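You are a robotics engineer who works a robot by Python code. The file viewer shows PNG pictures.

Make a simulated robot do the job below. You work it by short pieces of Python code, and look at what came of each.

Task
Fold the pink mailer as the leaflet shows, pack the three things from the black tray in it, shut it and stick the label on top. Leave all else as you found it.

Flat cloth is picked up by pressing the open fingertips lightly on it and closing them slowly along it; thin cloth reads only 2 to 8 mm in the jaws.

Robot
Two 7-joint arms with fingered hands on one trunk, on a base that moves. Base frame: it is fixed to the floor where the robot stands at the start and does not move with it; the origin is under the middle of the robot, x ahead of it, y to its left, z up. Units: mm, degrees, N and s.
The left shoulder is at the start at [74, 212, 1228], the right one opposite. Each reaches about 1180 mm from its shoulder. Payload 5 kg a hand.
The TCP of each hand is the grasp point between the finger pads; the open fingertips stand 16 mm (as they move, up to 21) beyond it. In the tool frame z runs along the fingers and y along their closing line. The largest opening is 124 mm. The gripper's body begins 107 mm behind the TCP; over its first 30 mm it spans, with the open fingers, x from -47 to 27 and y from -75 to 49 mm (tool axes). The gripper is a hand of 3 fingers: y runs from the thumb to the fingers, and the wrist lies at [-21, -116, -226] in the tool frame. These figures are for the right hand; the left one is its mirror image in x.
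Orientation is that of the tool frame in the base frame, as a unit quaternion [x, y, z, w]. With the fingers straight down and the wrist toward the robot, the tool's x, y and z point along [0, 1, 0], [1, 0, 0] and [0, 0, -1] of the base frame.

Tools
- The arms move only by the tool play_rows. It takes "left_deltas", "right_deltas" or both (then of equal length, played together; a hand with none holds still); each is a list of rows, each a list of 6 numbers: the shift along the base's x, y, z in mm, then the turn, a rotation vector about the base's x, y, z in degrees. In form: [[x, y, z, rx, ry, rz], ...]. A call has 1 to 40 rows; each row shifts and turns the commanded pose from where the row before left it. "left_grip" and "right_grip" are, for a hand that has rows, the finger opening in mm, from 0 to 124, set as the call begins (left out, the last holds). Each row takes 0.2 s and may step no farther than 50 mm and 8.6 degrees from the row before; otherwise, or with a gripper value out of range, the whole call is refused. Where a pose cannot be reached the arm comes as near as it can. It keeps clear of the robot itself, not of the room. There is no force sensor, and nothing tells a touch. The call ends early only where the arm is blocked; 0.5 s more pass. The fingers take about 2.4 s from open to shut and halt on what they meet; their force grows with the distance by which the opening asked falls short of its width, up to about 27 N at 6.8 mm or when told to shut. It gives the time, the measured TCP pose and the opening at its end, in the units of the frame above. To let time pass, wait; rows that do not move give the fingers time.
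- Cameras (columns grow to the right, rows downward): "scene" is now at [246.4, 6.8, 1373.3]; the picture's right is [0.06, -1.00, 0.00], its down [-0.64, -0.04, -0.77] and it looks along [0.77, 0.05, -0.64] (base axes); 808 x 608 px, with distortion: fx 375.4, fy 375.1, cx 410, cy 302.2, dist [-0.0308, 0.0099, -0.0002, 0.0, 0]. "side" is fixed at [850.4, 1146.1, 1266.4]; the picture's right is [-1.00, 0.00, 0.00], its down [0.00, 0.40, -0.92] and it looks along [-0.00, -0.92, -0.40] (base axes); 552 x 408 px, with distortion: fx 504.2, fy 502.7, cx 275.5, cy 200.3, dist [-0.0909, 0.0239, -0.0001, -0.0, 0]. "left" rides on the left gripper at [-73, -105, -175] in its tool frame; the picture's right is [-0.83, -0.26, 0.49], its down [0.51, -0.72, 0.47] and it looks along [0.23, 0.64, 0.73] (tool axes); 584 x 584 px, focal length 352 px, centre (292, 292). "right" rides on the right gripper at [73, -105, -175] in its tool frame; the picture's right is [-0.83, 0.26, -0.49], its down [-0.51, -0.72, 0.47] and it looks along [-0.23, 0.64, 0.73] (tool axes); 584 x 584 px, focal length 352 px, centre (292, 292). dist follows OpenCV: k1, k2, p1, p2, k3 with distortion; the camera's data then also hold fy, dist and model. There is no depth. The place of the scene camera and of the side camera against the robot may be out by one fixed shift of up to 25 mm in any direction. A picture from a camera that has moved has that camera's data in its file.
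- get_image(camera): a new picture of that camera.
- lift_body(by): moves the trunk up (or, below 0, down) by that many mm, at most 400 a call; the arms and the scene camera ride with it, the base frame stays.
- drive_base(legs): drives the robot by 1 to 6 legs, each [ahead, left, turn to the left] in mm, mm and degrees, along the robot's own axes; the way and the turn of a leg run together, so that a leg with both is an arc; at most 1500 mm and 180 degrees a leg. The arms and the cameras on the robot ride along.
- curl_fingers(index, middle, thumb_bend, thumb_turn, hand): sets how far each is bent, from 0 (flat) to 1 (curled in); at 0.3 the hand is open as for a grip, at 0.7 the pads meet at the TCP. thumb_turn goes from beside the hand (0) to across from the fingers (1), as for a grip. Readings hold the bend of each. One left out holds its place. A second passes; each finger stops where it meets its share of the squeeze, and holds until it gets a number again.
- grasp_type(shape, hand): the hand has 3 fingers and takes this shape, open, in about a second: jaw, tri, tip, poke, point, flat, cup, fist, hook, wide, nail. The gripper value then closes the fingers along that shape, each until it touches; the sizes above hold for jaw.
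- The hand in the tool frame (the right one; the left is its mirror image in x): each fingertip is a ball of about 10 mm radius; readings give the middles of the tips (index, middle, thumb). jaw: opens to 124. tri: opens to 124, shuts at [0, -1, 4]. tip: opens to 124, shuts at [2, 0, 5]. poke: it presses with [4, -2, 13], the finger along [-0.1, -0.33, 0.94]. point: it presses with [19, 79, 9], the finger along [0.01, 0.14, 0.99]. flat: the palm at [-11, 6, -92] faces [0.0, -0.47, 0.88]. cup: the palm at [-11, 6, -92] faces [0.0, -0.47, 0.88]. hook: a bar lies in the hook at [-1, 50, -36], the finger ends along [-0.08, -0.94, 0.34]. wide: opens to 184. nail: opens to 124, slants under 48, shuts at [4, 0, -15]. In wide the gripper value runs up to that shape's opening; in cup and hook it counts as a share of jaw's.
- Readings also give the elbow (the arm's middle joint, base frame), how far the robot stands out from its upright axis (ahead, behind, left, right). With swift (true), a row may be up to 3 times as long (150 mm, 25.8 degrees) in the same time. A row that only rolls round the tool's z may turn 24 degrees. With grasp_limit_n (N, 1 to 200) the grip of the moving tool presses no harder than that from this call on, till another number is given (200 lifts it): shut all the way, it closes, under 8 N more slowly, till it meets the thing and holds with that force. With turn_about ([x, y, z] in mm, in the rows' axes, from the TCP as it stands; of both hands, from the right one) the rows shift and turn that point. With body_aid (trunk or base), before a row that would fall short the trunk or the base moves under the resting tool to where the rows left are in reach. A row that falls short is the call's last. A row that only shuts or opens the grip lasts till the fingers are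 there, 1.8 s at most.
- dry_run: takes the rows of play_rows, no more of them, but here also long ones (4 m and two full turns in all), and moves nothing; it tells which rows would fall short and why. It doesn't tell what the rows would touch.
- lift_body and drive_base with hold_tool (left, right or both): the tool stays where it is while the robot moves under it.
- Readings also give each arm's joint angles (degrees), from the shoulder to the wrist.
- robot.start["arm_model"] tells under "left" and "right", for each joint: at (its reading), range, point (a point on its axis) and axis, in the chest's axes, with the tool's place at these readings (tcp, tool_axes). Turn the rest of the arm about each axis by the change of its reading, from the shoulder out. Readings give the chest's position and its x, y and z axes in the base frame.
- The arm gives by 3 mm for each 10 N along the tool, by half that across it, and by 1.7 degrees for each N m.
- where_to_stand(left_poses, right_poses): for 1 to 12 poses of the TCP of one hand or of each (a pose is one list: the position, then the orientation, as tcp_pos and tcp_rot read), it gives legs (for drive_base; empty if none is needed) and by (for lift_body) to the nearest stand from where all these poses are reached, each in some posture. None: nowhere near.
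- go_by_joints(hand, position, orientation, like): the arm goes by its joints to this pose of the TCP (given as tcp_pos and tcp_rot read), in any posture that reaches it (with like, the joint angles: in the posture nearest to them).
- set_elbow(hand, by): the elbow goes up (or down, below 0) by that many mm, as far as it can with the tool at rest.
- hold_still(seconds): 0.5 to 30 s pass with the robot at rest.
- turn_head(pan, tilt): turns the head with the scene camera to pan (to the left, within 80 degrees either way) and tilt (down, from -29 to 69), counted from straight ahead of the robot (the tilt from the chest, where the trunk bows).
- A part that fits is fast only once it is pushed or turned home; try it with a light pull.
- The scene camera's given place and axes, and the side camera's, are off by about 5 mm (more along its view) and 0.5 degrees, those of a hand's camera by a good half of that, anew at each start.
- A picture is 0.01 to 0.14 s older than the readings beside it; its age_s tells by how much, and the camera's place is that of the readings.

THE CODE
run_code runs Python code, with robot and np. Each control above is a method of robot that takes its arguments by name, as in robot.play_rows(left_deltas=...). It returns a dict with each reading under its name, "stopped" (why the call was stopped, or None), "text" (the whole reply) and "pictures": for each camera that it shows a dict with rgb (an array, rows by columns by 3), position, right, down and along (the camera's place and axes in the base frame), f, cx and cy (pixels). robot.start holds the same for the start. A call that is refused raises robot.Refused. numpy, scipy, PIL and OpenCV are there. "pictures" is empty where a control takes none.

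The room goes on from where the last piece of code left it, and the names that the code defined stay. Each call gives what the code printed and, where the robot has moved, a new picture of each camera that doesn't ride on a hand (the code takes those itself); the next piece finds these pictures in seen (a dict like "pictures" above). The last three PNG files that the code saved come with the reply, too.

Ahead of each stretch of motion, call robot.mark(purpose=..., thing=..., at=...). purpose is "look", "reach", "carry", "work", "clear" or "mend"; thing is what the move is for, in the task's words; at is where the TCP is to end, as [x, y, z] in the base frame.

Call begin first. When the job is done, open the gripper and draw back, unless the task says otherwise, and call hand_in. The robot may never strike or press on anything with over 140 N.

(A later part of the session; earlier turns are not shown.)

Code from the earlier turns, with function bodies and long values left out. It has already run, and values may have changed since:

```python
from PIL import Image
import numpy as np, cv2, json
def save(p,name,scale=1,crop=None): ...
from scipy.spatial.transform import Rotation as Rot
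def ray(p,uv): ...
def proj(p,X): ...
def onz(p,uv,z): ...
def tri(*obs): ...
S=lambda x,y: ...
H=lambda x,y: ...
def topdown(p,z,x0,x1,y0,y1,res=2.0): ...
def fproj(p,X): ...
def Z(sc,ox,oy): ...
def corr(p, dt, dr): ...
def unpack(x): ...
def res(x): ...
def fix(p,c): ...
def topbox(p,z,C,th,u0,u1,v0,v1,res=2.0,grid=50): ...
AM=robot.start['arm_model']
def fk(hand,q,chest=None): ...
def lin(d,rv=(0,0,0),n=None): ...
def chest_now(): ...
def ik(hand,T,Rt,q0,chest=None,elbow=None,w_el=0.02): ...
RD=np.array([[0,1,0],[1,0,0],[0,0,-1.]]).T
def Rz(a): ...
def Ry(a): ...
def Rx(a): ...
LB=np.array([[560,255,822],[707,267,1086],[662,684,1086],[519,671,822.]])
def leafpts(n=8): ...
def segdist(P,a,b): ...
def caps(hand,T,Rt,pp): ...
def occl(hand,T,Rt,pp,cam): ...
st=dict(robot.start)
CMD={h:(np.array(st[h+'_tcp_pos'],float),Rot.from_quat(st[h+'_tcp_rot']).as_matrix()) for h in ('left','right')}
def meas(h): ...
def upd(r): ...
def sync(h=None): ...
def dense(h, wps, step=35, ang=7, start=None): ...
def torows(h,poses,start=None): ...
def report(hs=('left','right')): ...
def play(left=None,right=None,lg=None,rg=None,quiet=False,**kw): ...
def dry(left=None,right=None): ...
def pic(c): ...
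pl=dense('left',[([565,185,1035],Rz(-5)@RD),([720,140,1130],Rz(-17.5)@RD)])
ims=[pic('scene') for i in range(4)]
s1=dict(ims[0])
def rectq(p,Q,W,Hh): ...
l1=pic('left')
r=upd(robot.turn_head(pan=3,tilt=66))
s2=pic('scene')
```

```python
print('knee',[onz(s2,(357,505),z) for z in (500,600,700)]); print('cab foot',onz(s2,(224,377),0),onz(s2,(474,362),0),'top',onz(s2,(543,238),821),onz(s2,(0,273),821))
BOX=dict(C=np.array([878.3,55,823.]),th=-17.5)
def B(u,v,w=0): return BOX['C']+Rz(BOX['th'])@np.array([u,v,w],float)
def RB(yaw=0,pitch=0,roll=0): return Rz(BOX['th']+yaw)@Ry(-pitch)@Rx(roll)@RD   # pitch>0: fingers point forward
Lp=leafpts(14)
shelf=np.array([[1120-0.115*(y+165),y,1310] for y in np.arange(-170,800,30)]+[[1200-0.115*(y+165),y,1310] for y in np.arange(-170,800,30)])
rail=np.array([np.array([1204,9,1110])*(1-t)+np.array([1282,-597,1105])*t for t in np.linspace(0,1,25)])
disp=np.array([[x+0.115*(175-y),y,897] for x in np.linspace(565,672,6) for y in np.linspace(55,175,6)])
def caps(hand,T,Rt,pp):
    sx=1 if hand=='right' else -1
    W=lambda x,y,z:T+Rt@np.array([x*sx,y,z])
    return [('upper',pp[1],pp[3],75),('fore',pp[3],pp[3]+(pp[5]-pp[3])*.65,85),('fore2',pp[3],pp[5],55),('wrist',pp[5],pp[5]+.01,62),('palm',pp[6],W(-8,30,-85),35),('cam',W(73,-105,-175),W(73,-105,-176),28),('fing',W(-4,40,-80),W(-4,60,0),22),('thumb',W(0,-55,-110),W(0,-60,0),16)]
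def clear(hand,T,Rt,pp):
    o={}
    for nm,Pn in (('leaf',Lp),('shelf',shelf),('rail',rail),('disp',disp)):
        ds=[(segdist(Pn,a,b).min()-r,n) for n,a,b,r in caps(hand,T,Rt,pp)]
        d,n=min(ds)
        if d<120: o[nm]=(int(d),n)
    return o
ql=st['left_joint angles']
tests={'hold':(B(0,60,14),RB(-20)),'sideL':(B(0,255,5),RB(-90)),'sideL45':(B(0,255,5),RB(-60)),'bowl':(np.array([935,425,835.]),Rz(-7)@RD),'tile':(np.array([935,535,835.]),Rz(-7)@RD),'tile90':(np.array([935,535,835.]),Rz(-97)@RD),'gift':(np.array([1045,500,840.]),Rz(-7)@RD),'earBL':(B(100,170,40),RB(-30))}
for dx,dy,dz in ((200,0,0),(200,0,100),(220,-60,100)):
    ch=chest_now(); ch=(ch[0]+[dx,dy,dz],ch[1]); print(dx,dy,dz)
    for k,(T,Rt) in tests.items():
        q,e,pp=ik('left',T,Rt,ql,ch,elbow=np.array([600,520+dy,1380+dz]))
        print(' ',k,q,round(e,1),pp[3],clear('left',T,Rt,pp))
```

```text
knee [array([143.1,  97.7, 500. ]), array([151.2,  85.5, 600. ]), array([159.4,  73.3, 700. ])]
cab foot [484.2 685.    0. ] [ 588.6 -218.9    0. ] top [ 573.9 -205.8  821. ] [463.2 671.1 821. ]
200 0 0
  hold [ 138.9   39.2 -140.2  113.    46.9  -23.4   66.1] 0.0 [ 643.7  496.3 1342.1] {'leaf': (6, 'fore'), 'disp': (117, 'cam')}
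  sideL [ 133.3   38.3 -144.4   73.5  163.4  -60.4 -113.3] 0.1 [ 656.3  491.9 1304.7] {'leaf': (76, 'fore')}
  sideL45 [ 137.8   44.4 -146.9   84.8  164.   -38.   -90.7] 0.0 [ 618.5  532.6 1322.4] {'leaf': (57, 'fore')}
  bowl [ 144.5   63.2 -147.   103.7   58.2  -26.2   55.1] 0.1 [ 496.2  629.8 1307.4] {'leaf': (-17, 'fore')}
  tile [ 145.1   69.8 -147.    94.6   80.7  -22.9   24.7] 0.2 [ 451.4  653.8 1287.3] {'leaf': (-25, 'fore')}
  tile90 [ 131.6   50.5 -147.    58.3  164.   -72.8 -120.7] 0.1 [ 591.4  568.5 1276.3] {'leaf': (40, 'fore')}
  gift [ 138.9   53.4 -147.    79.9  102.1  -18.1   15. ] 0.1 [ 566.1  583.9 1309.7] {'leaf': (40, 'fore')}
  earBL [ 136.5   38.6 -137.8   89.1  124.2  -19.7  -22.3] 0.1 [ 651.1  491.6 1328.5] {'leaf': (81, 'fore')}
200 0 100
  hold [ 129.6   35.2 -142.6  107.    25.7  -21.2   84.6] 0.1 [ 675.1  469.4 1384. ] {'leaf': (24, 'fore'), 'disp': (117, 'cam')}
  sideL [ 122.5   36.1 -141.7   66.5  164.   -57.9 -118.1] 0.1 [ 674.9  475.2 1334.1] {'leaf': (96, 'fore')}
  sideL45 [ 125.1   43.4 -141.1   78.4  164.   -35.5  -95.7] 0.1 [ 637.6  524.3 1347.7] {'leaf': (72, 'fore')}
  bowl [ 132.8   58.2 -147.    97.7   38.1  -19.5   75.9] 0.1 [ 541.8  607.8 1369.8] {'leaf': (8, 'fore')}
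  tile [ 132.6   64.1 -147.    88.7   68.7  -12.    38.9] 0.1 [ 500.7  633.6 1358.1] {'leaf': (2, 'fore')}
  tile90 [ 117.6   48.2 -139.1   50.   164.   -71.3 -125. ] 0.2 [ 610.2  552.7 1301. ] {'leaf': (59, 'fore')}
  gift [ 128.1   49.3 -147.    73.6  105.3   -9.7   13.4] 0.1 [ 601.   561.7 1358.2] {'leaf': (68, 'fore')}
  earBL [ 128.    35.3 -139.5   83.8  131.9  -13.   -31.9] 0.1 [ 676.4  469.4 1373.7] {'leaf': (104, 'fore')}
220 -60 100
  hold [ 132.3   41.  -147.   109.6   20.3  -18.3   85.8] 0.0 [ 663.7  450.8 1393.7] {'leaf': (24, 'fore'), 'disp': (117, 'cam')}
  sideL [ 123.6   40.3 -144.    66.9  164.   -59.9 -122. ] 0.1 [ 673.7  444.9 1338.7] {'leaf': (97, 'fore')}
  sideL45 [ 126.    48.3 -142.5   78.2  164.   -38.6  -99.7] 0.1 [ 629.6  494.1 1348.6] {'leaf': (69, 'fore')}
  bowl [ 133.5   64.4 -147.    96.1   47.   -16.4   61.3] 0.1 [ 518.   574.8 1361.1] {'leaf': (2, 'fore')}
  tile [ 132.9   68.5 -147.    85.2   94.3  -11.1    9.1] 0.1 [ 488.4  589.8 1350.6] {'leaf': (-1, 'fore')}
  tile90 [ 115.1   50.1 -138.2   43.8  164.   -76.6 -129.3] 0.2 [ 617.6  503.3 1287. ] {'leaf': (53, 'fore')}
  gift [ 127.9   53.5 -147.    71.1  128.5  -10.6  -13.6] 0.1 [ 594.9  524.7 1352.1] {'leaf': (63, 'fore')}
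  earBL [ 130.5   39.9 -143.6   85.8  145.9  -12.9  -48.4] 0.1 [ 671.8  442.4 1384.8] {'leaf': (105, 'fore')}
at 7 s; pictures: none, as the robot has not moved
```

```python
def best(hand,T,Rt,ch,q0,els):
    out=[]
    rg=np.array(AM[hand]['range'])
    for el in els:
        q,e,pp=ik(hand,T,Rt,q0,ch,elbow=np.array(el,float))
        c=clear(hand,T,Rt,pp); m=min([v[0] for k,v in c.items()]+[120]); mg=np.min(np.minimum(q-rg[:,0],rg[:,1]-q))
        out.append((min(m,80)+min(mg,10)*2-e*20,q,e,pp[3],c))
    return max(out,key=lambda o:o[0])
tests['tile90p']=(np.array([935,535,835.]),Rz(83)@RD); tests['bowl90']=(np.array([935,425,835.]),Rz(-70)@RD); tests['hold']=(B(0,60,14),RB(-50))
for dx,dy,dz in ((280,0,130),(300,-80,130),(280,60,130)):
    ch=chest_now(); ch=(ch[0]+[dx,dy,dz],ch[1]); print(dx,dy,dz)
    for k,(T,Rt) in tests.items():
        o=best('left',T,Rt,ch,ql,[[700,520+dy,z+dz] for z in (1150,1250,1350)])
        print(' ',k,o[1],round(o[2],1),o[3],o[4])
```

```text
280 0 130
  hold [ 122.3   42.7 -136.2  108.4   72.5  -11.3    6.2] 0.0 [ 723.4  517.8 1362.5] {'leaf': (59, 'fore')}
  sideL [ 109.7   50.7 -116.8   80.5  134.9  -56.  -102.2] 0.0 [ 676.2  561.6 1297.2] {'leaf': (82, 'fore')}
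  sideL45 [ 115.7   55.4 -126.3   90.1  137.1  -32.2  -79.6] 0.1 [ 648.5  589.1 1327.2] {'leaf': (71, 'fore')}
  bowl [ 130.4   65.7 -147.   106.4   22.6  -24.    84.7] 0.1 [ 569.9  639.8 1377. ] {'leaf': (16, 'fore')}
  tile [ 131.5   72.6 -147.    97.4   43.9  -13.9   56.9] 0.2 [ 518.   662.5 1368.6] {'leaf': (9, 'fore')}
  tile90 [ 123.3   55.1 -147.    65.8  163.9  -61.5 -127.3] 0.1 [ 645.6  592.7 1356.9] {'leaf': (98, 'fore')}
  gift [ 128.6   57.3 -147.    85.4   56.6  -10.    56.2] 0.1 [ 629.6  603.8 1381.4] {'leaf': (86, 'fore')}
  earBL [ 123.4   44.  -133.4   95.9   83.3  -13.4    9. ] 0.0 [ 717.1  525.2 1370.3] {'leaf': (118, 'fore')}
  tile90p [ 125.8   56.6 -141.    98.2   55.9  -71.1  141. ] 0.1 [ 637.2  598.8 1370.9] {'leaf': (63, 'fore')}
  bowl90 [ 128.6   59.3 -147.    87.1  161.5  -32.   -99.7] 0.1 [ 615.8  613.3 1378.8] {'leaf': (72, 'fore')}
300 -80 130
  hold [ 128.1   48.5 -145.3  110.   100.8   -6.8  -25.9] 0.0 [ 706.4  476.4 1389.6] {'leaf': (59, 'fore')}
  sideL [ 112.8   55.4 -122.4   79.   139.2  -58.6 -110.4] 0.1 [ 667.9  508.1 1314. ] {'leaf': (85, 'fore')}
  sideL45 [ 120.9   59.4 -134.9   88.   148.1  -35.2  -93.2] 0.1 [ 640.7  530.4 1348.5] {'leaf': (74, 'fore')}
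  bowl [ 131.8   73.9 -147.   102.6   34.   -17.7   66.1] 0.2 [ 528.4  585.9 1366.9] {'leaf': (6, 'fore')}
  tile [ 132.2   77.9 -147.    91.2   80.4  -10.3   15.3] 0.2 [ 497.5  595.3 1360.3] {'leaf': (2, 'fore')}
  tile90 [ 119.7   57.6 -145.4   56.9  164.   -69.1 -132.8] 0.1 [ 648.2  524.8 1338.9] {'leaf': (89, 'fore')}
  gift [ 128.3   62.4 -147.    80.4  101.3   -7.5    6.7] 0.1 [ 614.2  546.8 1373.3] {'leaf': (77, 'fore')}
  earBL [ 113.4   56.7 -118.    96.6   91.2  -22.2  -11.5] 0.1 [ 660.9  514.2 1320.4] {'leaf': (81, 'fore')}
  tile90p [ 129.9   61.8 -147.    95.7   54.6  -65.2  135.9] 0.1 [ 618.6  543.9 1380.8] {'leaf': (59, 'fore')}
  bowl90 [ 128.4   64.5 -147.    82.   161.5  -39.2 -105. ] 0.1 [ 599.7  554.9 1370.9] {'leaf': (63, 'fore')}
280 60 130
  hold [ 124.6   33.6 -139.7  108.2   45.4   -9.7   40.7] 0.1 [ 765.9  516.9 1380.9] {'leaf': (74, 'fore')}
  sideL [ 107.5   48.  -112.8   83.3  130.3  -53.7  -95.2] 0.0 [ 690.6  605.  1283.7] {'leaf': (83, 'fore')}
  sideL45 [ 123.6   46.7 -139.6   93.   151.3  -23.2  -84.9] 0.0 [ 700.4  603.6 1367.2] {'leaf': (104, 'fore')}
  bowl [ 129.6   60.3 -147.   110.    18.1  -29.7   94.2] 0.1 [ 608.9  677.6 1382. ] {'leaf': (26, 'fore')}
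  tile [ 131.    69.4 -147.   102.7   29.4  -19.2   74.6] 0.2 [ 542.7  712.6 1372.9] {'leaf': (15, 'fore')}
  tile90 [ 123.2   55.9 -142.3   73.3  157.8  -56.2 -120. ] 0.1 [ 642.1  655.4 1357.9] {'leaf': (100, 'fore')}
  gift [ 125.2   57.1 -139.9   90.2   45.6  -17.3   66.4] 0.1 [ 634.4  660.9 1368.1] {'leaf': (85, 'fore')}
  earBL [ 107.    45.8 -108.5   96.6   69.5  -28.6   13.6] 0.0 [ 703.6  590.7 1281. ] {'leaf': (83, 'fore')}
  tile90p [ 120.    55.3 -132.   101.1   54.6  -78.2  143.7] 0.1 [ 648.8  649.9 1346.3] {'leaf': (63, 'fore')}
  bowl90 [ 125.1   59.  -140.2   92.1  149.9  -27.5  -87.3] 0.1 [ 621.5  669.9 1365.9] {'leaf': (72, 'fore')}
at 7 s; pictures: none, as the robot has not moved
```

```python
robot.mark(purpose='reach',thing='pink mailer',at=[900,120,900])
r=upd(robot.lift_body(by=130,hold_tool='both')); print(r['text'])
```

```text
time_s: 10.2
left_tcp_pos: [721.4, 142.7, 1127.5]
left_tcp_rot: [0.807, 0.59, -0.001, -0.001]
left_grip_width: 123.6
left_shape: jaw
left_bend: [0.3, 0.3, 0.3, 0.97]
left_fingertips: [[-9.0, 70.7, 4.1], [16.1, 72.2, 5.5], [-0.1, -71.2, 1.6]]
left_joint angles: [111.9, 47.9, -108.3, 107.1, 66.7, -52.8, 52.0]
left_elbow: [351.8, 544.2, 1433.7]
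right_tcp_pos: [662.6, -199.5, 1023.6]
right_tcp_rot: [0.708, 0.707, -0.001, -0.002]
right_grip_width: 123.9
right_shape: jaw
right_bend: [0.3, 0.3, 0.3, 0.97]
right_fingertips: [[8.8, 71.0, 3.5], [-17.0, 72.0, 5.5], [-0.1, -72.0, 2.5]]
right_joint angles: [60.3, 50.9, -57.0, 116.1, -141.4, 79.8, -123.9]
right_elbow: [274.8, -564.4, 1181.2]
trunk travel left (down, up): [-553.0, 10.0]
robot x, y, heading: [1.5, 0.5, 0.1]
stands out: [820.0, 260.0, 633.0, 656.0]
chest position: [-6.5, -0.4, 1372.2]
chest axes: [[0.9866, -0.0001, -0.1633], [0.0001, 1.0, 0.0], [0.1633, 0.0, 0.9866]]
head pan, tilt: [3.1, 65.9]
at 10 s; pictures: scene, side
```

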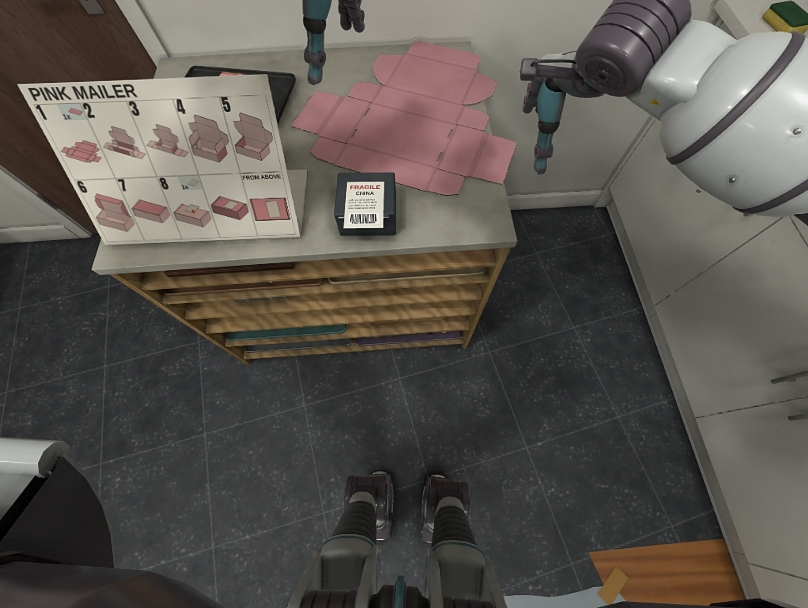

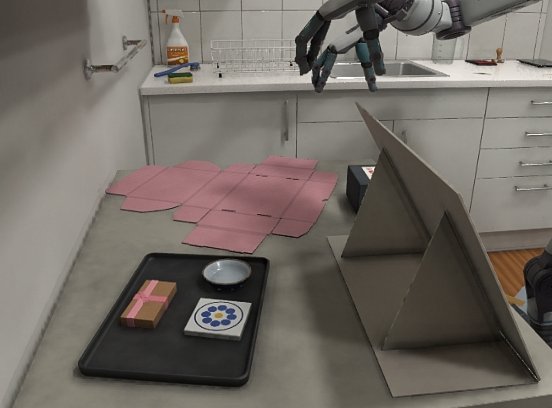

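```python
s3=pic('scene'); d3=pic('side')
print('toes',tri((s2,(357,505)),(s3,(368,475))),tri((s2,(452,510)),(s3,(446,477))))
print('knees',[onz(s3,(350,538),z) for z in (450,550)])
o,v=ray(d3,(523,270)); print([o+v*(y-o[1])/v[1] for y in (-120,0,120)])
```

```text
toes (array([ 93.2, 163.3, -88.9]), [6.4, 6.4]) (array([ 101.5, -141. ,  -21.6]), [3.7, 3.7])
knees [array([-41.6, 132. , 450. ]), array([-26.6, 118.9, 550. ])]
[array([ 111.7, -120. ,  495.8]), array([182.1,   0. , 570.4]), array([252.6, 120. , 645. ])]
at 10 s; pictures: none, as the robot has not moved
```

```python
r=upd(robot.drive_base(legs=[[170,10,0]])); print(r['stopped'],st['robot x, y, heading'],st['left_tcp_pos'],st['right_tcp_pos'])
r=upd(robot.drive_base(legs=[[145,10,0]],hold_tool='both')); print(r['text'])
sync()
```

```text
None [174.2, 11.5, 0.0] [894.5, 156.4, 1129.6] [837.6, -186.5, 1026.5]
time_s: 18.5
left_tcp_pos: [894.8, 156.0, 1130.6]
left_tcp_rot: [0.805, 0.593, 0.001, -0.001]
left_grip_width: 123.6
left_shape: jaw
left_bend: [0.3, 0.3, 0.3, 0.97]
left_fingertips: [[-9.0, 70.7, 4.1], [16.1, 72.2, 5.5], [-0.1, -71.2, 1.6]]
left_joint angles: [113.6, 55.1, -108.3, 126.3, 59.2, -59.8, 64.1]
left_elbow: [604.9, 605.3, 1433.4]
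right_tcp_pos: [838.1, -186.7, 1026.2]
right_tcp_rot: [0.706, 0.709, 0.002, 0.001]
right_grip_width: 124.0
right_shape: jaw
right_bend: [0.3, 0.3, 0.3, 0.97]
right_fingertips: [[8.8, 71.0, 3.5], [-17.0, 72.0, 5.5], [-0.1, -72.0, 2.5]]
right_joint angles: [54.4, 60.6, -56.7, 133.9, -143.6, 82.6, -114.9]
right_elbow: [515.2, -596.3, 1199.8]
trunk travel left (down, up): [-552.0, 11.0]
robot x, y, heading: [300.8, 19.8, 0.5]
stands out: [697.0, 260.0, 669.0, 700.0]
chest position: [292.1, 19.1, 1372.0]
chest axes: [[0.9863, 0.0038, -0.1649], [-0.0039, 1.0, 0.0], [0.1649, 0.0006, 0.9863]]
head pan, tilt: [3.1, 65.9]
stopped in leg 1: the robot was blocked (the scanner: something stands in the base's way); the commanded pose is now the measured one
at 19 s; pictures: scene, side
```

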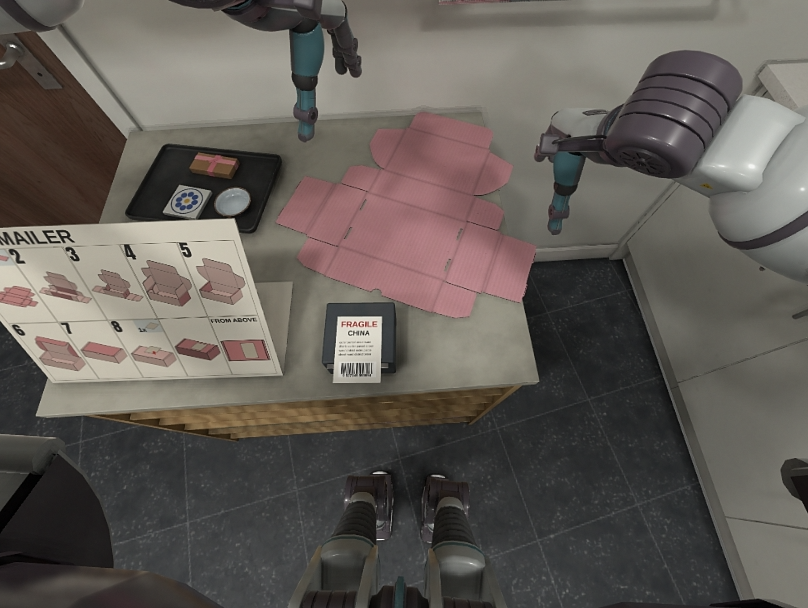

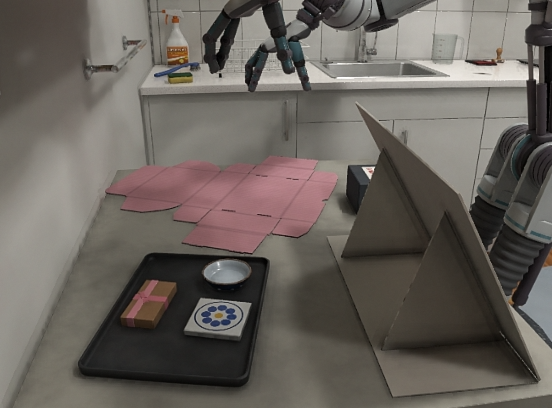

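```python
ANG={k:0. for k in 'F K eFL eFR eBL eBR sL tL iL sR tR iR lid wL wR tuck'.split()}
def Hm(R=np.eye(3),t=(0,0,0)):
    M=np.eye(4);M[:3,:3]=R;M[:3,3]=t;return M
def hinge(parent,p,d,a):
    # child frame: origin p, x along d (away from the crease), z up; folded up by a
    yaw=np.degrees(np.arctan2(d[1],d[0]))
    return parent@Hm(Rz(yaw),(p[0],p[1],0))@Hm(Ry(-a))
def frames(A=None,box=None):
    A=A or ANG; box=box or BOX
    f={'floor':Hm(Rz(box['th']),box['C'])@box.get('tilt',np.eye(4))}
    f['F']=hinge(f['floor'],(-77,0),(-1,0),A['F']); f['K']=hinge(f['floor'],(77,0),(1,0),A['K'])
    f['eFL']=hinge(f['F'],(0,-116),(0,-1),A['eFL']); f['eFR']=hinge(f['F'],(0,116),(0,1),A['eFR'])
    f['eBL']=hinge(f['K'],(0,116),(0,1),A['eBL']); f['eBR']=hinge(f['K'],(0,-116),(0,-1),A['eBR'])
    for s,g in (('L',1),('R',-1)):
        f['s'+s]=hinge(f['floor'],(0,118.5*g),(0,g),A['s'+s]); f['t'+s]=hinge(f['s'+s],(76,0),(1,0),A['t'+s]); f['i'+s]=hinge(f['t'+s],(6.5,0),(1,0),A['i'+s])
    f['lid']=hinge(f['K'],(74.5,0),(1,0),A['lid']); f['tuck']=hinge(f['lid'],(149,0),(1,0),A['tuck'])
    f['wL']=hinge(f['lid'],(0,107),(0,1),A['wL']); f['wR']=hinge(f['lid'],(0,-107),(0,-1),A['wR'])
    return f
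ear=[(0,2.5),(69,2.5),(72,5.5),(72,57),(47,69.5),(0,72.5)]
wing=[(0,1),(18,7),(35,20),(52,40),(67,65),(67,119),(0,143)]
mir=lambda P:[(a,-b) for a,b in P]
rect=lambda L,W:[(0,-W),(L,-W),(L,W),(0,W)]
inner=[(0,-73),(73,-71.5),(73,-55),(76,-53),(76,-27),(73,-25),(73,25),(76,27),(76,53),(73,55),(73,71.5),(0,73)]
POLY={'floor':[(-77,-118.5),(77,-118.5),(77,118.5),(-77,118.5)],'F':rect(74.5,116),'K':rect(74.5,116),'eFL':ear,'eFR':mir(ear),'eBL':mir(ear),'eBR':ear,
'sL':rect(76,77.5),'sR':rect(76,77.5),'tL':rect(6.5,73),'tR':rect(6.5,73),'iL':inner,'iR':inner,'lid':rect(149,107),'tuck':[(0,-103),(55,-103),(66,-97),(70,-85),(70,85),(66,97),(55,103),(0,103)],'wL':mir(wing),'wR':wing}
def PP(k,x,y,z=0,A=None,box=None): return (frames(A,box)[k]@np.array([x,y,z,1.]))[:3]
def overlay(p,name,sc=3,crop=None,A=None,box=None,keys=None,extra=None,draw=True):
    f=frames(A,box); segs=[]
    for k in (keys or POLY):
        Q=np.array([(f[k]@np.array([x,y,0,1.]))[:3] for x,y in POLY[k]]); segs.append(fproj(p,Q))
    h,w=p['rgb'].shape[:2]
    if crop is None:
        al=np.concatenate(segs); al=al[al[:,0]>-900]
        crop=(int(max(al[:,0].min()-20,0)),int(max(al[:,1].min()-20,0)),int(min(al[:,0].max()+20,w)),int(min(al[:,1].max()+20,h)))
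    if sc is None: sc=min(1400/(crop[2]-crop[0]),1200/(crop[3]-crop[1]))
    im=cv2.resize(p['rgb'][crop[1]:crop[3],crop[0]:crop[2]],None,fx=sc,fy=sc,interpolation=cv2.INTER_CUBIC)
    T=lambda s:((s-np.array(crop[:2])+.5)*sc-.5)
    if draw:
      for s in segs:
        if (s[:,0]>-900).all(): cv2.polylines(im,[(T(s)*16).astype(np.int32)],True,(0,255,0),1,cv2.LINE_AA,4)
    if extra is not None:
        for e in T(fproj(p,extra)): cv2.drawMarker(im,(int(e[0]),int(e[1])),(255,255,0),cv2.MARKER_CROSS,12,1)
    Image.fromarray(im).save(name); print(name,'crop',crop,'sc',round(sc,3))
    return lambda x,y:(crop[0]+(x+.5)/sc-.5,crop[1]+(y+.5)/sc-.5)
s4,l4,r4=pic('scene'),pic('left'),pic('right')
overlay(s4,'s.png',None); overlay(l4,'l.png',None); overlay(r4,'r.png',None)
```

```text
s.png crop (254, 91, 556, 337) sc 4.636
l.png crop (260, 168, 584, 584) sc 2.885
r.png crop (0, 42, 292, 584) sc 2.214
at 19 s; pictures: s.png, l.png, r.png
```

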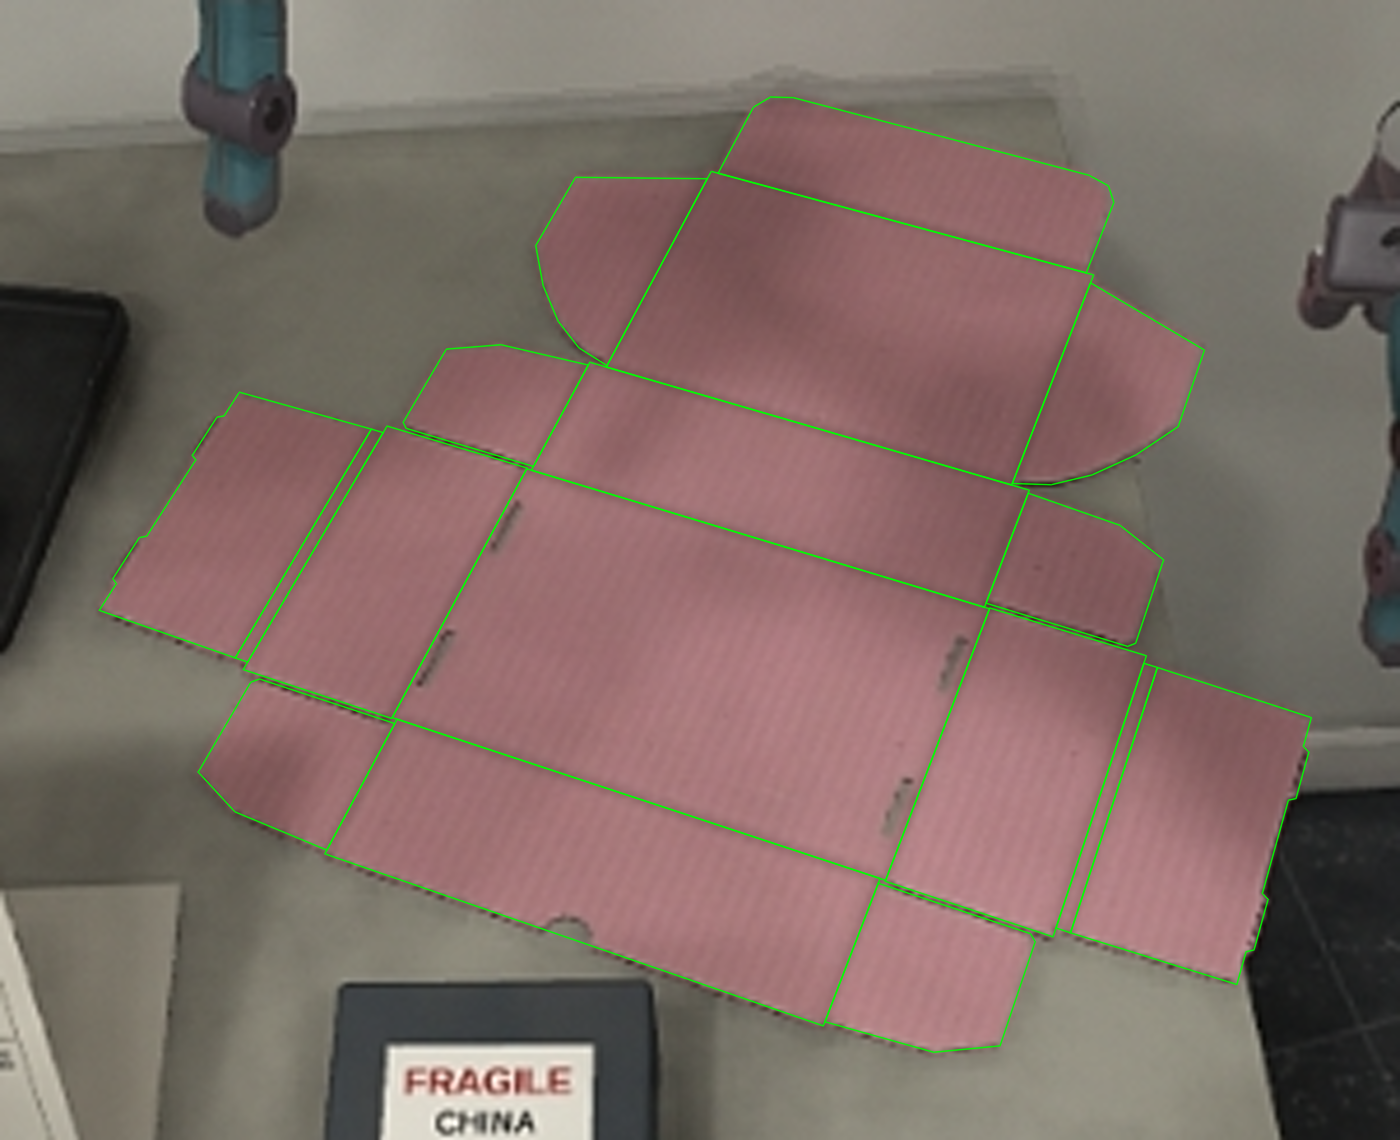

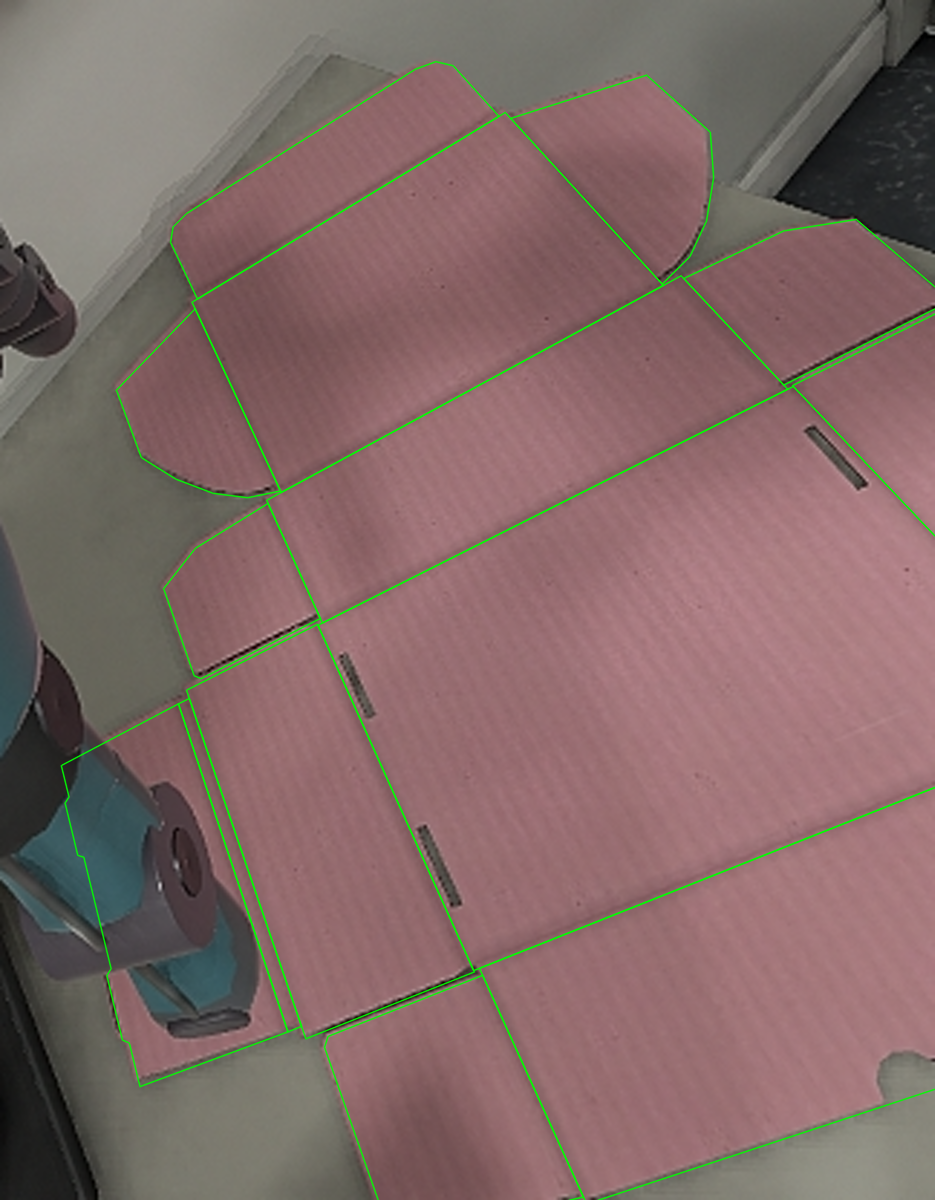

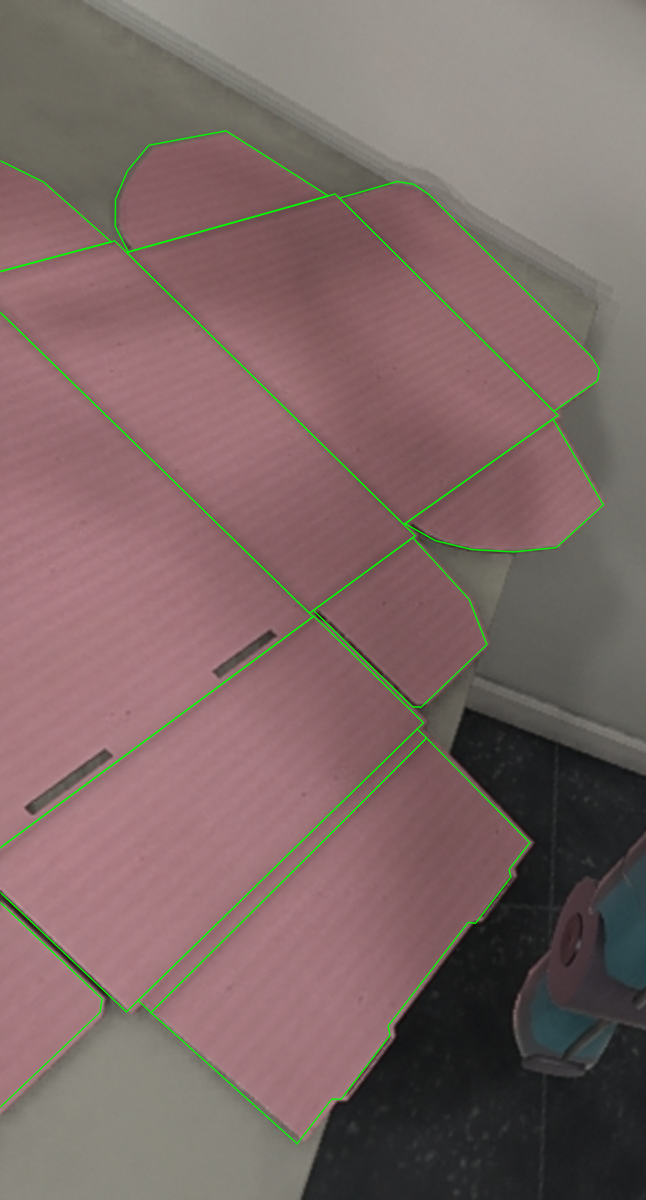

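```python
def track(hand,poses,q0=None,elz=None,show=1,ch=None):
    q=np.array(st[hand+'_joint angles'] if q0 is None else q0,float); ch=ch or chest_now(); out=[]
    for i,(T,Rt) in enumerate(poses):
        el=fk(hand,q,ch)[2][3]
        if elz is not None: el=np.array([el[0],el[1],elz])
        q,e,pp=ik(hand,T,Rt,q,ch,elbow=el,w_el=0.02 if elz else 0.003); out.append((q,e,pp))
        if (i%show==0) or i==len(poses)-1: print(i,T.round(0),q.round(0),round(e,1),pp[3].round(0),clear(hand,T,Rt,pp))
    return out
def Rtool(zdir,ydir):
    z=np.array(zdir,float); z/=np.linalg.norm(z); y=np.array(ydir,float); y-=z*(y@z); y/=np.linalg.norm(y)
    return np.stack([np.cross(y,z),y,z],1)
def RT(zdir,ydir): return Rz(BOX['th'])@Rtool(zdir,ydir)
wps=[(B(-130,-70,20),RB(0)),(B(0,-130,60),RB(90)),(B(240,-165,0),RT((0,1,0),(0,0,-1))),(B(77,-165,160),RT((0,1,0),(1,0,0)))]
ps=dense('right',wps,step=80,ang=20)
print('flipped'); _=track('right',ps,show=2)
qr=np.array(st['right_joint angles']); qu=qr+[0,0,0,0,180,-2*qr[5],180]
print(fk('right',qu,chest_now())[0],fk('right',qr,chest_now())[0])
print('unflipped'); _=track('right',ps,q0=qu,show=2)
```

```text
flipped
0 [ 812. -133.  980.] [  55.   54.  -66.  135. -153.   89. -104.] 0.0 [ 543. -560. 1164.] {}
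2 [759. -26. 889.] [  62.   39.  -90.  131. -164.  100.  -79.] 0.0 [ 626. -463. 1126.] {'disp': (53, 'thumb')}
4 [754.   8. 851.] [  72.   36. -106.  127. -164.   87.  -78.] 0.0 [ 671. -445. 1174.] {'disp': (32, 'thumb')}
6 [797. -30. 867.] [  81.   48. -109.  124. -155.   50. -115.] 0.0 [ 639. -524. 1249.] {}
8 [839. -69. 883.] [ 114.   36. -146.  112. -104.    5. -172.] 0.0 [ 708. -455. 1441.] {}
10 [888. -92. 870.] [  71.   51.  -87.  100.  -90.   42. -172.] 31.2 [ 605. -540. 1213.] {}
12 [ 936. -116.  856.] [  58.   46.  -69.   82.  -74.   53. -162.] 0.0 [ 587. -515. 1143.] {}
14 [ 985. -139.  843.] [  57.   45.  -69.   71.  -62.   52. -137.] 0.0 [ 589. -506. 1133.] {}
16 [1033. -163.  830.] [  57.   45.  -72.   67.  -53.   48. -106.] 0.0 [ 589. -504. 1130.] {}
18 [1026. -165.  855.] [ 54.  52. -74.  82. -57.  27. -93.] 0.0 [ 548. -546. 1146.] {}
20 [ 964. -145.  919.] [  49.   60.  -76.  101.  -71.   -5. -108.] 0.0 [ 495. -588. 1167.] {}
22 [ 902. -126.  983.] [  45.   63.  -78.  110.  -91.  -30. -123.] 0.0 [ 467. -601. 1169.] {}
[ 839.3 -186.1 1026. ] [ 839.3 -186.1 1025.8]
unflipped
0 [ 812. -133.  980.] [ 55.  54. -66. 135.  27. -89.  76.] 0.0 [ 543. -560. 1164.] {}
2 [759. -26. 889.] [  54.   38.  -82.  131.   13. -101.   95.] 0.0 [ 597. -461. 1091.] {'disp': (53, 'thumb')}
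4 [754.   8. 851.] [ 55.  38. -87. 127.  10. -90.  87.] 0.0 [ 600. -455. 1088.] {'disp': (32, 'thumb')}
6 [797. -30. 867.] [ 59.  49. -83. 124.  29. -57.  48.] 0.0 [ 575. -532. 1153.] {}
8 [839. -69. 883.] [ 64.  52. -80. 112.  74. -46. -17.] 0.0 [ 581. -547. 1189.] {}
10 [888. -92. 870.] [ 64.  50. -77.  96.  94. -48.  -2.] 0.0 [ 591. -534. 1178.] {}
12 [ 936. -116.  856.] [ 62.  47. -76.  82. 111. -50.  17.] 0.0 [ 598. -520. 1164.] {}
14 [ 985. -139.  843.] [ 61.  46. -77.  71. 124. -49.  41.] 0.0 [ 600. -510. 1152.] {}
16 [1033. -163.  830.] [ 61.  46. -80.  67. 133. -45.  71.] 0.0 [ 600. -508. 1149.] {}
18 [1026. -165.  855.] [ 59.  52. -81.  82. 131. -24.  82.] 0.0 [ 561. -550. 1166.] {}
20 [ 964. -145.  919.] [ 48.  60. -74. 101. 111.   4.  69.] 0.0 [ 491. -587. 1162.] {}
22 [ 902. -126.  983.] [ 44.  62. -76. 110.  89.  30.  57.] 0.0 [ 463. -600. 1165.] {}
at 19 s; pictures: none, as the robot has not moved
```

```python
pl=dense('left',[(B(5,60,150),RB(-55)),(B(5,60,45),RB(-70))],step=30)
_=track('left',pl,show=3); dry(left=pl)
robot.mark(purpose='reach',thing='floor of the pink mailer',at=[float(x) for x in B(5,60,18)])
r=play(left=pl,lg=60); print(st['left_fingertips'])
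def nowclear(h):
    T,Rt,pp=fk(h,st[h+'_joint angles'],chest_now()); return clear(h,T,Rt,pp)
print(nowclear('left'))
```

```text
0 [ 896.  150. 1111.] [ 113.   55. -110.  125.   60.  -54.   57.] 0.0 [ 605.  605. 1426.] {}
3 [ 898.  133. 1052.] [ 111.   53. -116.  119.   68.  -39.   32.] 0.0 [ 620.  595. 1414.] {}
6 [900. 116. 993.] [ 106.   49. -117.  111.   90.  -31.   -7.] 0.0 [ 648.  572. 1390.] {'leaf': (116, 'cam')}
9 [901. 111. 920.] [  98.   45. -116.  103.  107.  -31.  -38.] 0.0 [ 669.  549. 1344.] {'leaf': (92, 'fore')}
11 [901. 111. 868.] [  93.   43. -115.   97.  114.  -33.  -54.] 0.0 [ 679.  532. 1309.] {'leaf': (69, 'fore')}
every row is in reach
left fingertips at the last pose, as now bent (base frame): [[896.0, 38.0, 864.0], [921.0, 38.0, 863.0], [899.0, 181.0, 866.0]]
left tcp [903.5 107.4 870.2] err [ 2.4 -3.3  2.2] [-0.1  0.3 -0.3] grip 59.9 elbow [672.5, 536.0, 1288.5] q [89.1, 43.4, -109.3, 96.2, 110.8, -36.4, -52.7]
[[-7.9, 39.5, 5.1], [15.3, 40.1, 3.4], [-0.8, -40.5, 3.2]]
{'leaf': (61, 'fore')}
at 21 s; pictures: scene, side
```

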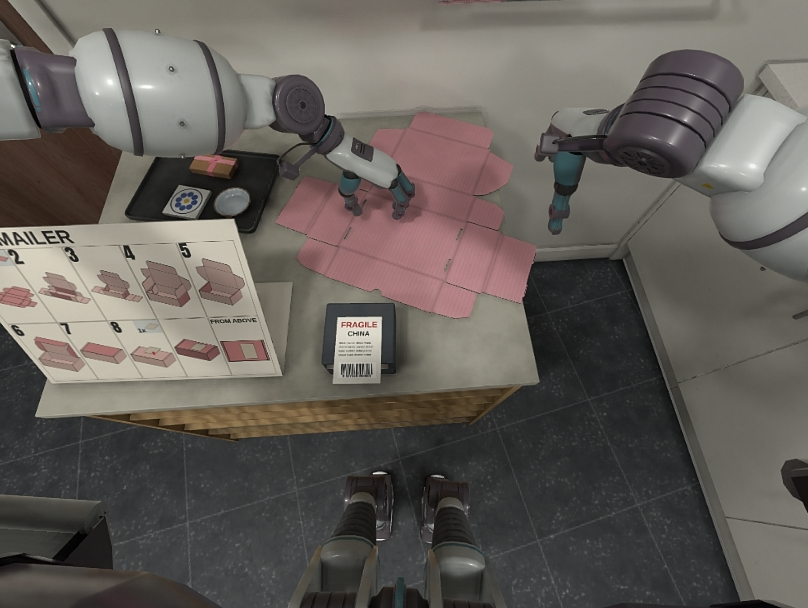

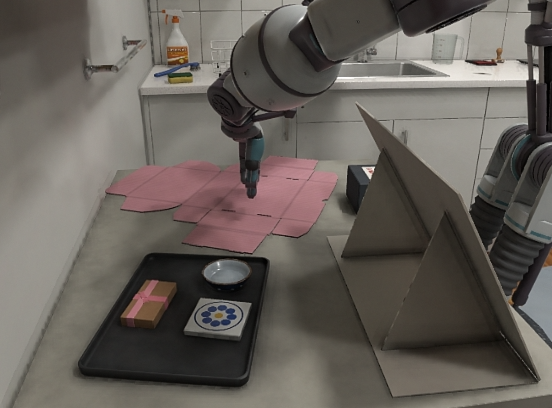

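```python
T=B(-135,-75,130); Rt=RB(10)
q,e,pp=ik('right',T,Rt,qu,chest_now(),elbow=np.array([560,-540,1170])); print(q,e,pp[3])
for t in np.linspace(0,1,7):
    a,b,c=fk('right',qr+(q-qr)*t,chest_now()); print(a,clear('right',a,b,c))
robot.mark(purpose='reach',thing='front wall of the pink mailer',at=[float(x) for x in B(-135,-75,0)])
try:
    r=upd(robot.go_by_joints(hand='right',position=[float(x) for x in T],orientation=[float(x) for x in Rot.from_matrix(Rt).as_quat()],like=[float(x) for x in q]))
    CMD['right']=(T,Rt); print(r['stopped']); report()
except robot.Refused as ex: print('refused',ex)
```

```text
[  62.2   32.6  -85.4  136.5   19.  -109.    96.9] 0.14867698701510657 [ 652.1 -418.3 1113.5]
[ 839.9 -185.8 1024. ] {}
[ 756.    36.8 1084.9] {}
[ 733.6  125.3 1231.7] {}
[ 807.9  118.4 1288.3] {}
[ 869.7   98.2 1200.4] {}
[ 835.6   77.9 1054.7] {}
[727.  24. 953.] {'disp': (44, 'thumb')}
None
left tcp [902.1 108.5 870.8] err [ 1.  -2.2  2.8] [-0.1  0.3 -0.2] grip 59.9 elbow [672.8, 537.2, 1290.8] q [88.9, 43.4, -109.4, 96.1, 110.8, -36.3, -52.6]
right tcp [726.7  23.8 952.5] err [-0.3 -0.3 -0.5] [ 0.3 -0.2 -0. ] grip 124.0 elbow [638.7, -420.6, 1101.6] q [59.9, 32.5, -83.6, 136.2, 17.5, -109.0, 95.2]
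at 28 s; pictures: scene, side
```

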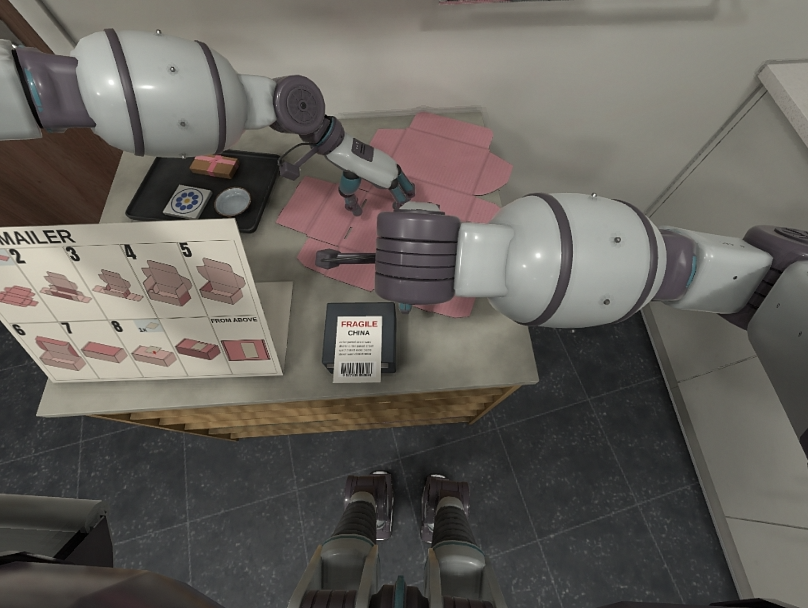

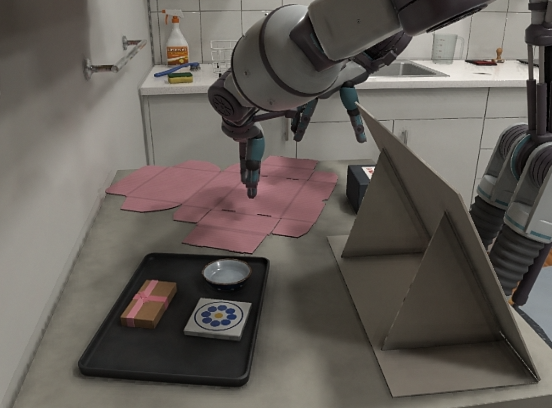

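```python
r=upd(robot.grasp_type(shape='nail',hand='right')); print(st['right_fingertips'],st['right_bend'])
sync()
pl=dense('left',[(B(5,60,19),RB(-70))],step=6)
pr=dense('right',[(B(-135,-80,45),RB(5))],step=12)
r=play(left=pl,right=pr,rg=40); print(st['right_fingertips'],st['right_bend'],st['left_fingertips'])
r5,l5=pic('right'),pic('left')
overlay(r5,'r.png',2,(0,0,584,584)); overlay(l5,'l.png',2,(0,0,584,584)); save(pic('side'),'d.png',6,(200,80,400,240))
```

```text
[[-0.6, 71.6, 3.2], [-12.9, -3.3, -51.4], [-0.1, -72.0, 2.5]] [0.31, 0.9, 0.3, 0.97]
left tcp [899.7 112.6 838.4] err [-1.4  1.9 -3.6] [-0.1 -0.1 -0.1] grip 59.9 elbow [668.5, 533.8, 1270.8] q [86.0, 43.0, -109.0, 94.4, 109.9, -35.0, -54.4]
right tcp [727.   17.5 867.1] err [ 1.5 -1.8 -0.9] [0.  0.2 0.2] grip 41.4 elbow [610.1, -420.7, 1073.1] q [54.7, 32.8, -88.0, 129.4, 10.0, -104.4, 99.6]
[[3.5, 30.3, -15.5], [-13.4, -3.5, -57.2], [3.8, -32.3, -14.6]] [0.68, 0.93, 0.48, 1.0] [[-7.9, 39.5, 5.1], [15.3, 40.1, 3.4], [-0.8, -40.5, 3.2]]
r.png crop (0, 0, 584, 584) sc 2
l.png crop (0, 0, 584, 584) sc 2
at 31 s; pictures: scene, side, r.png, l.png, d.png
```

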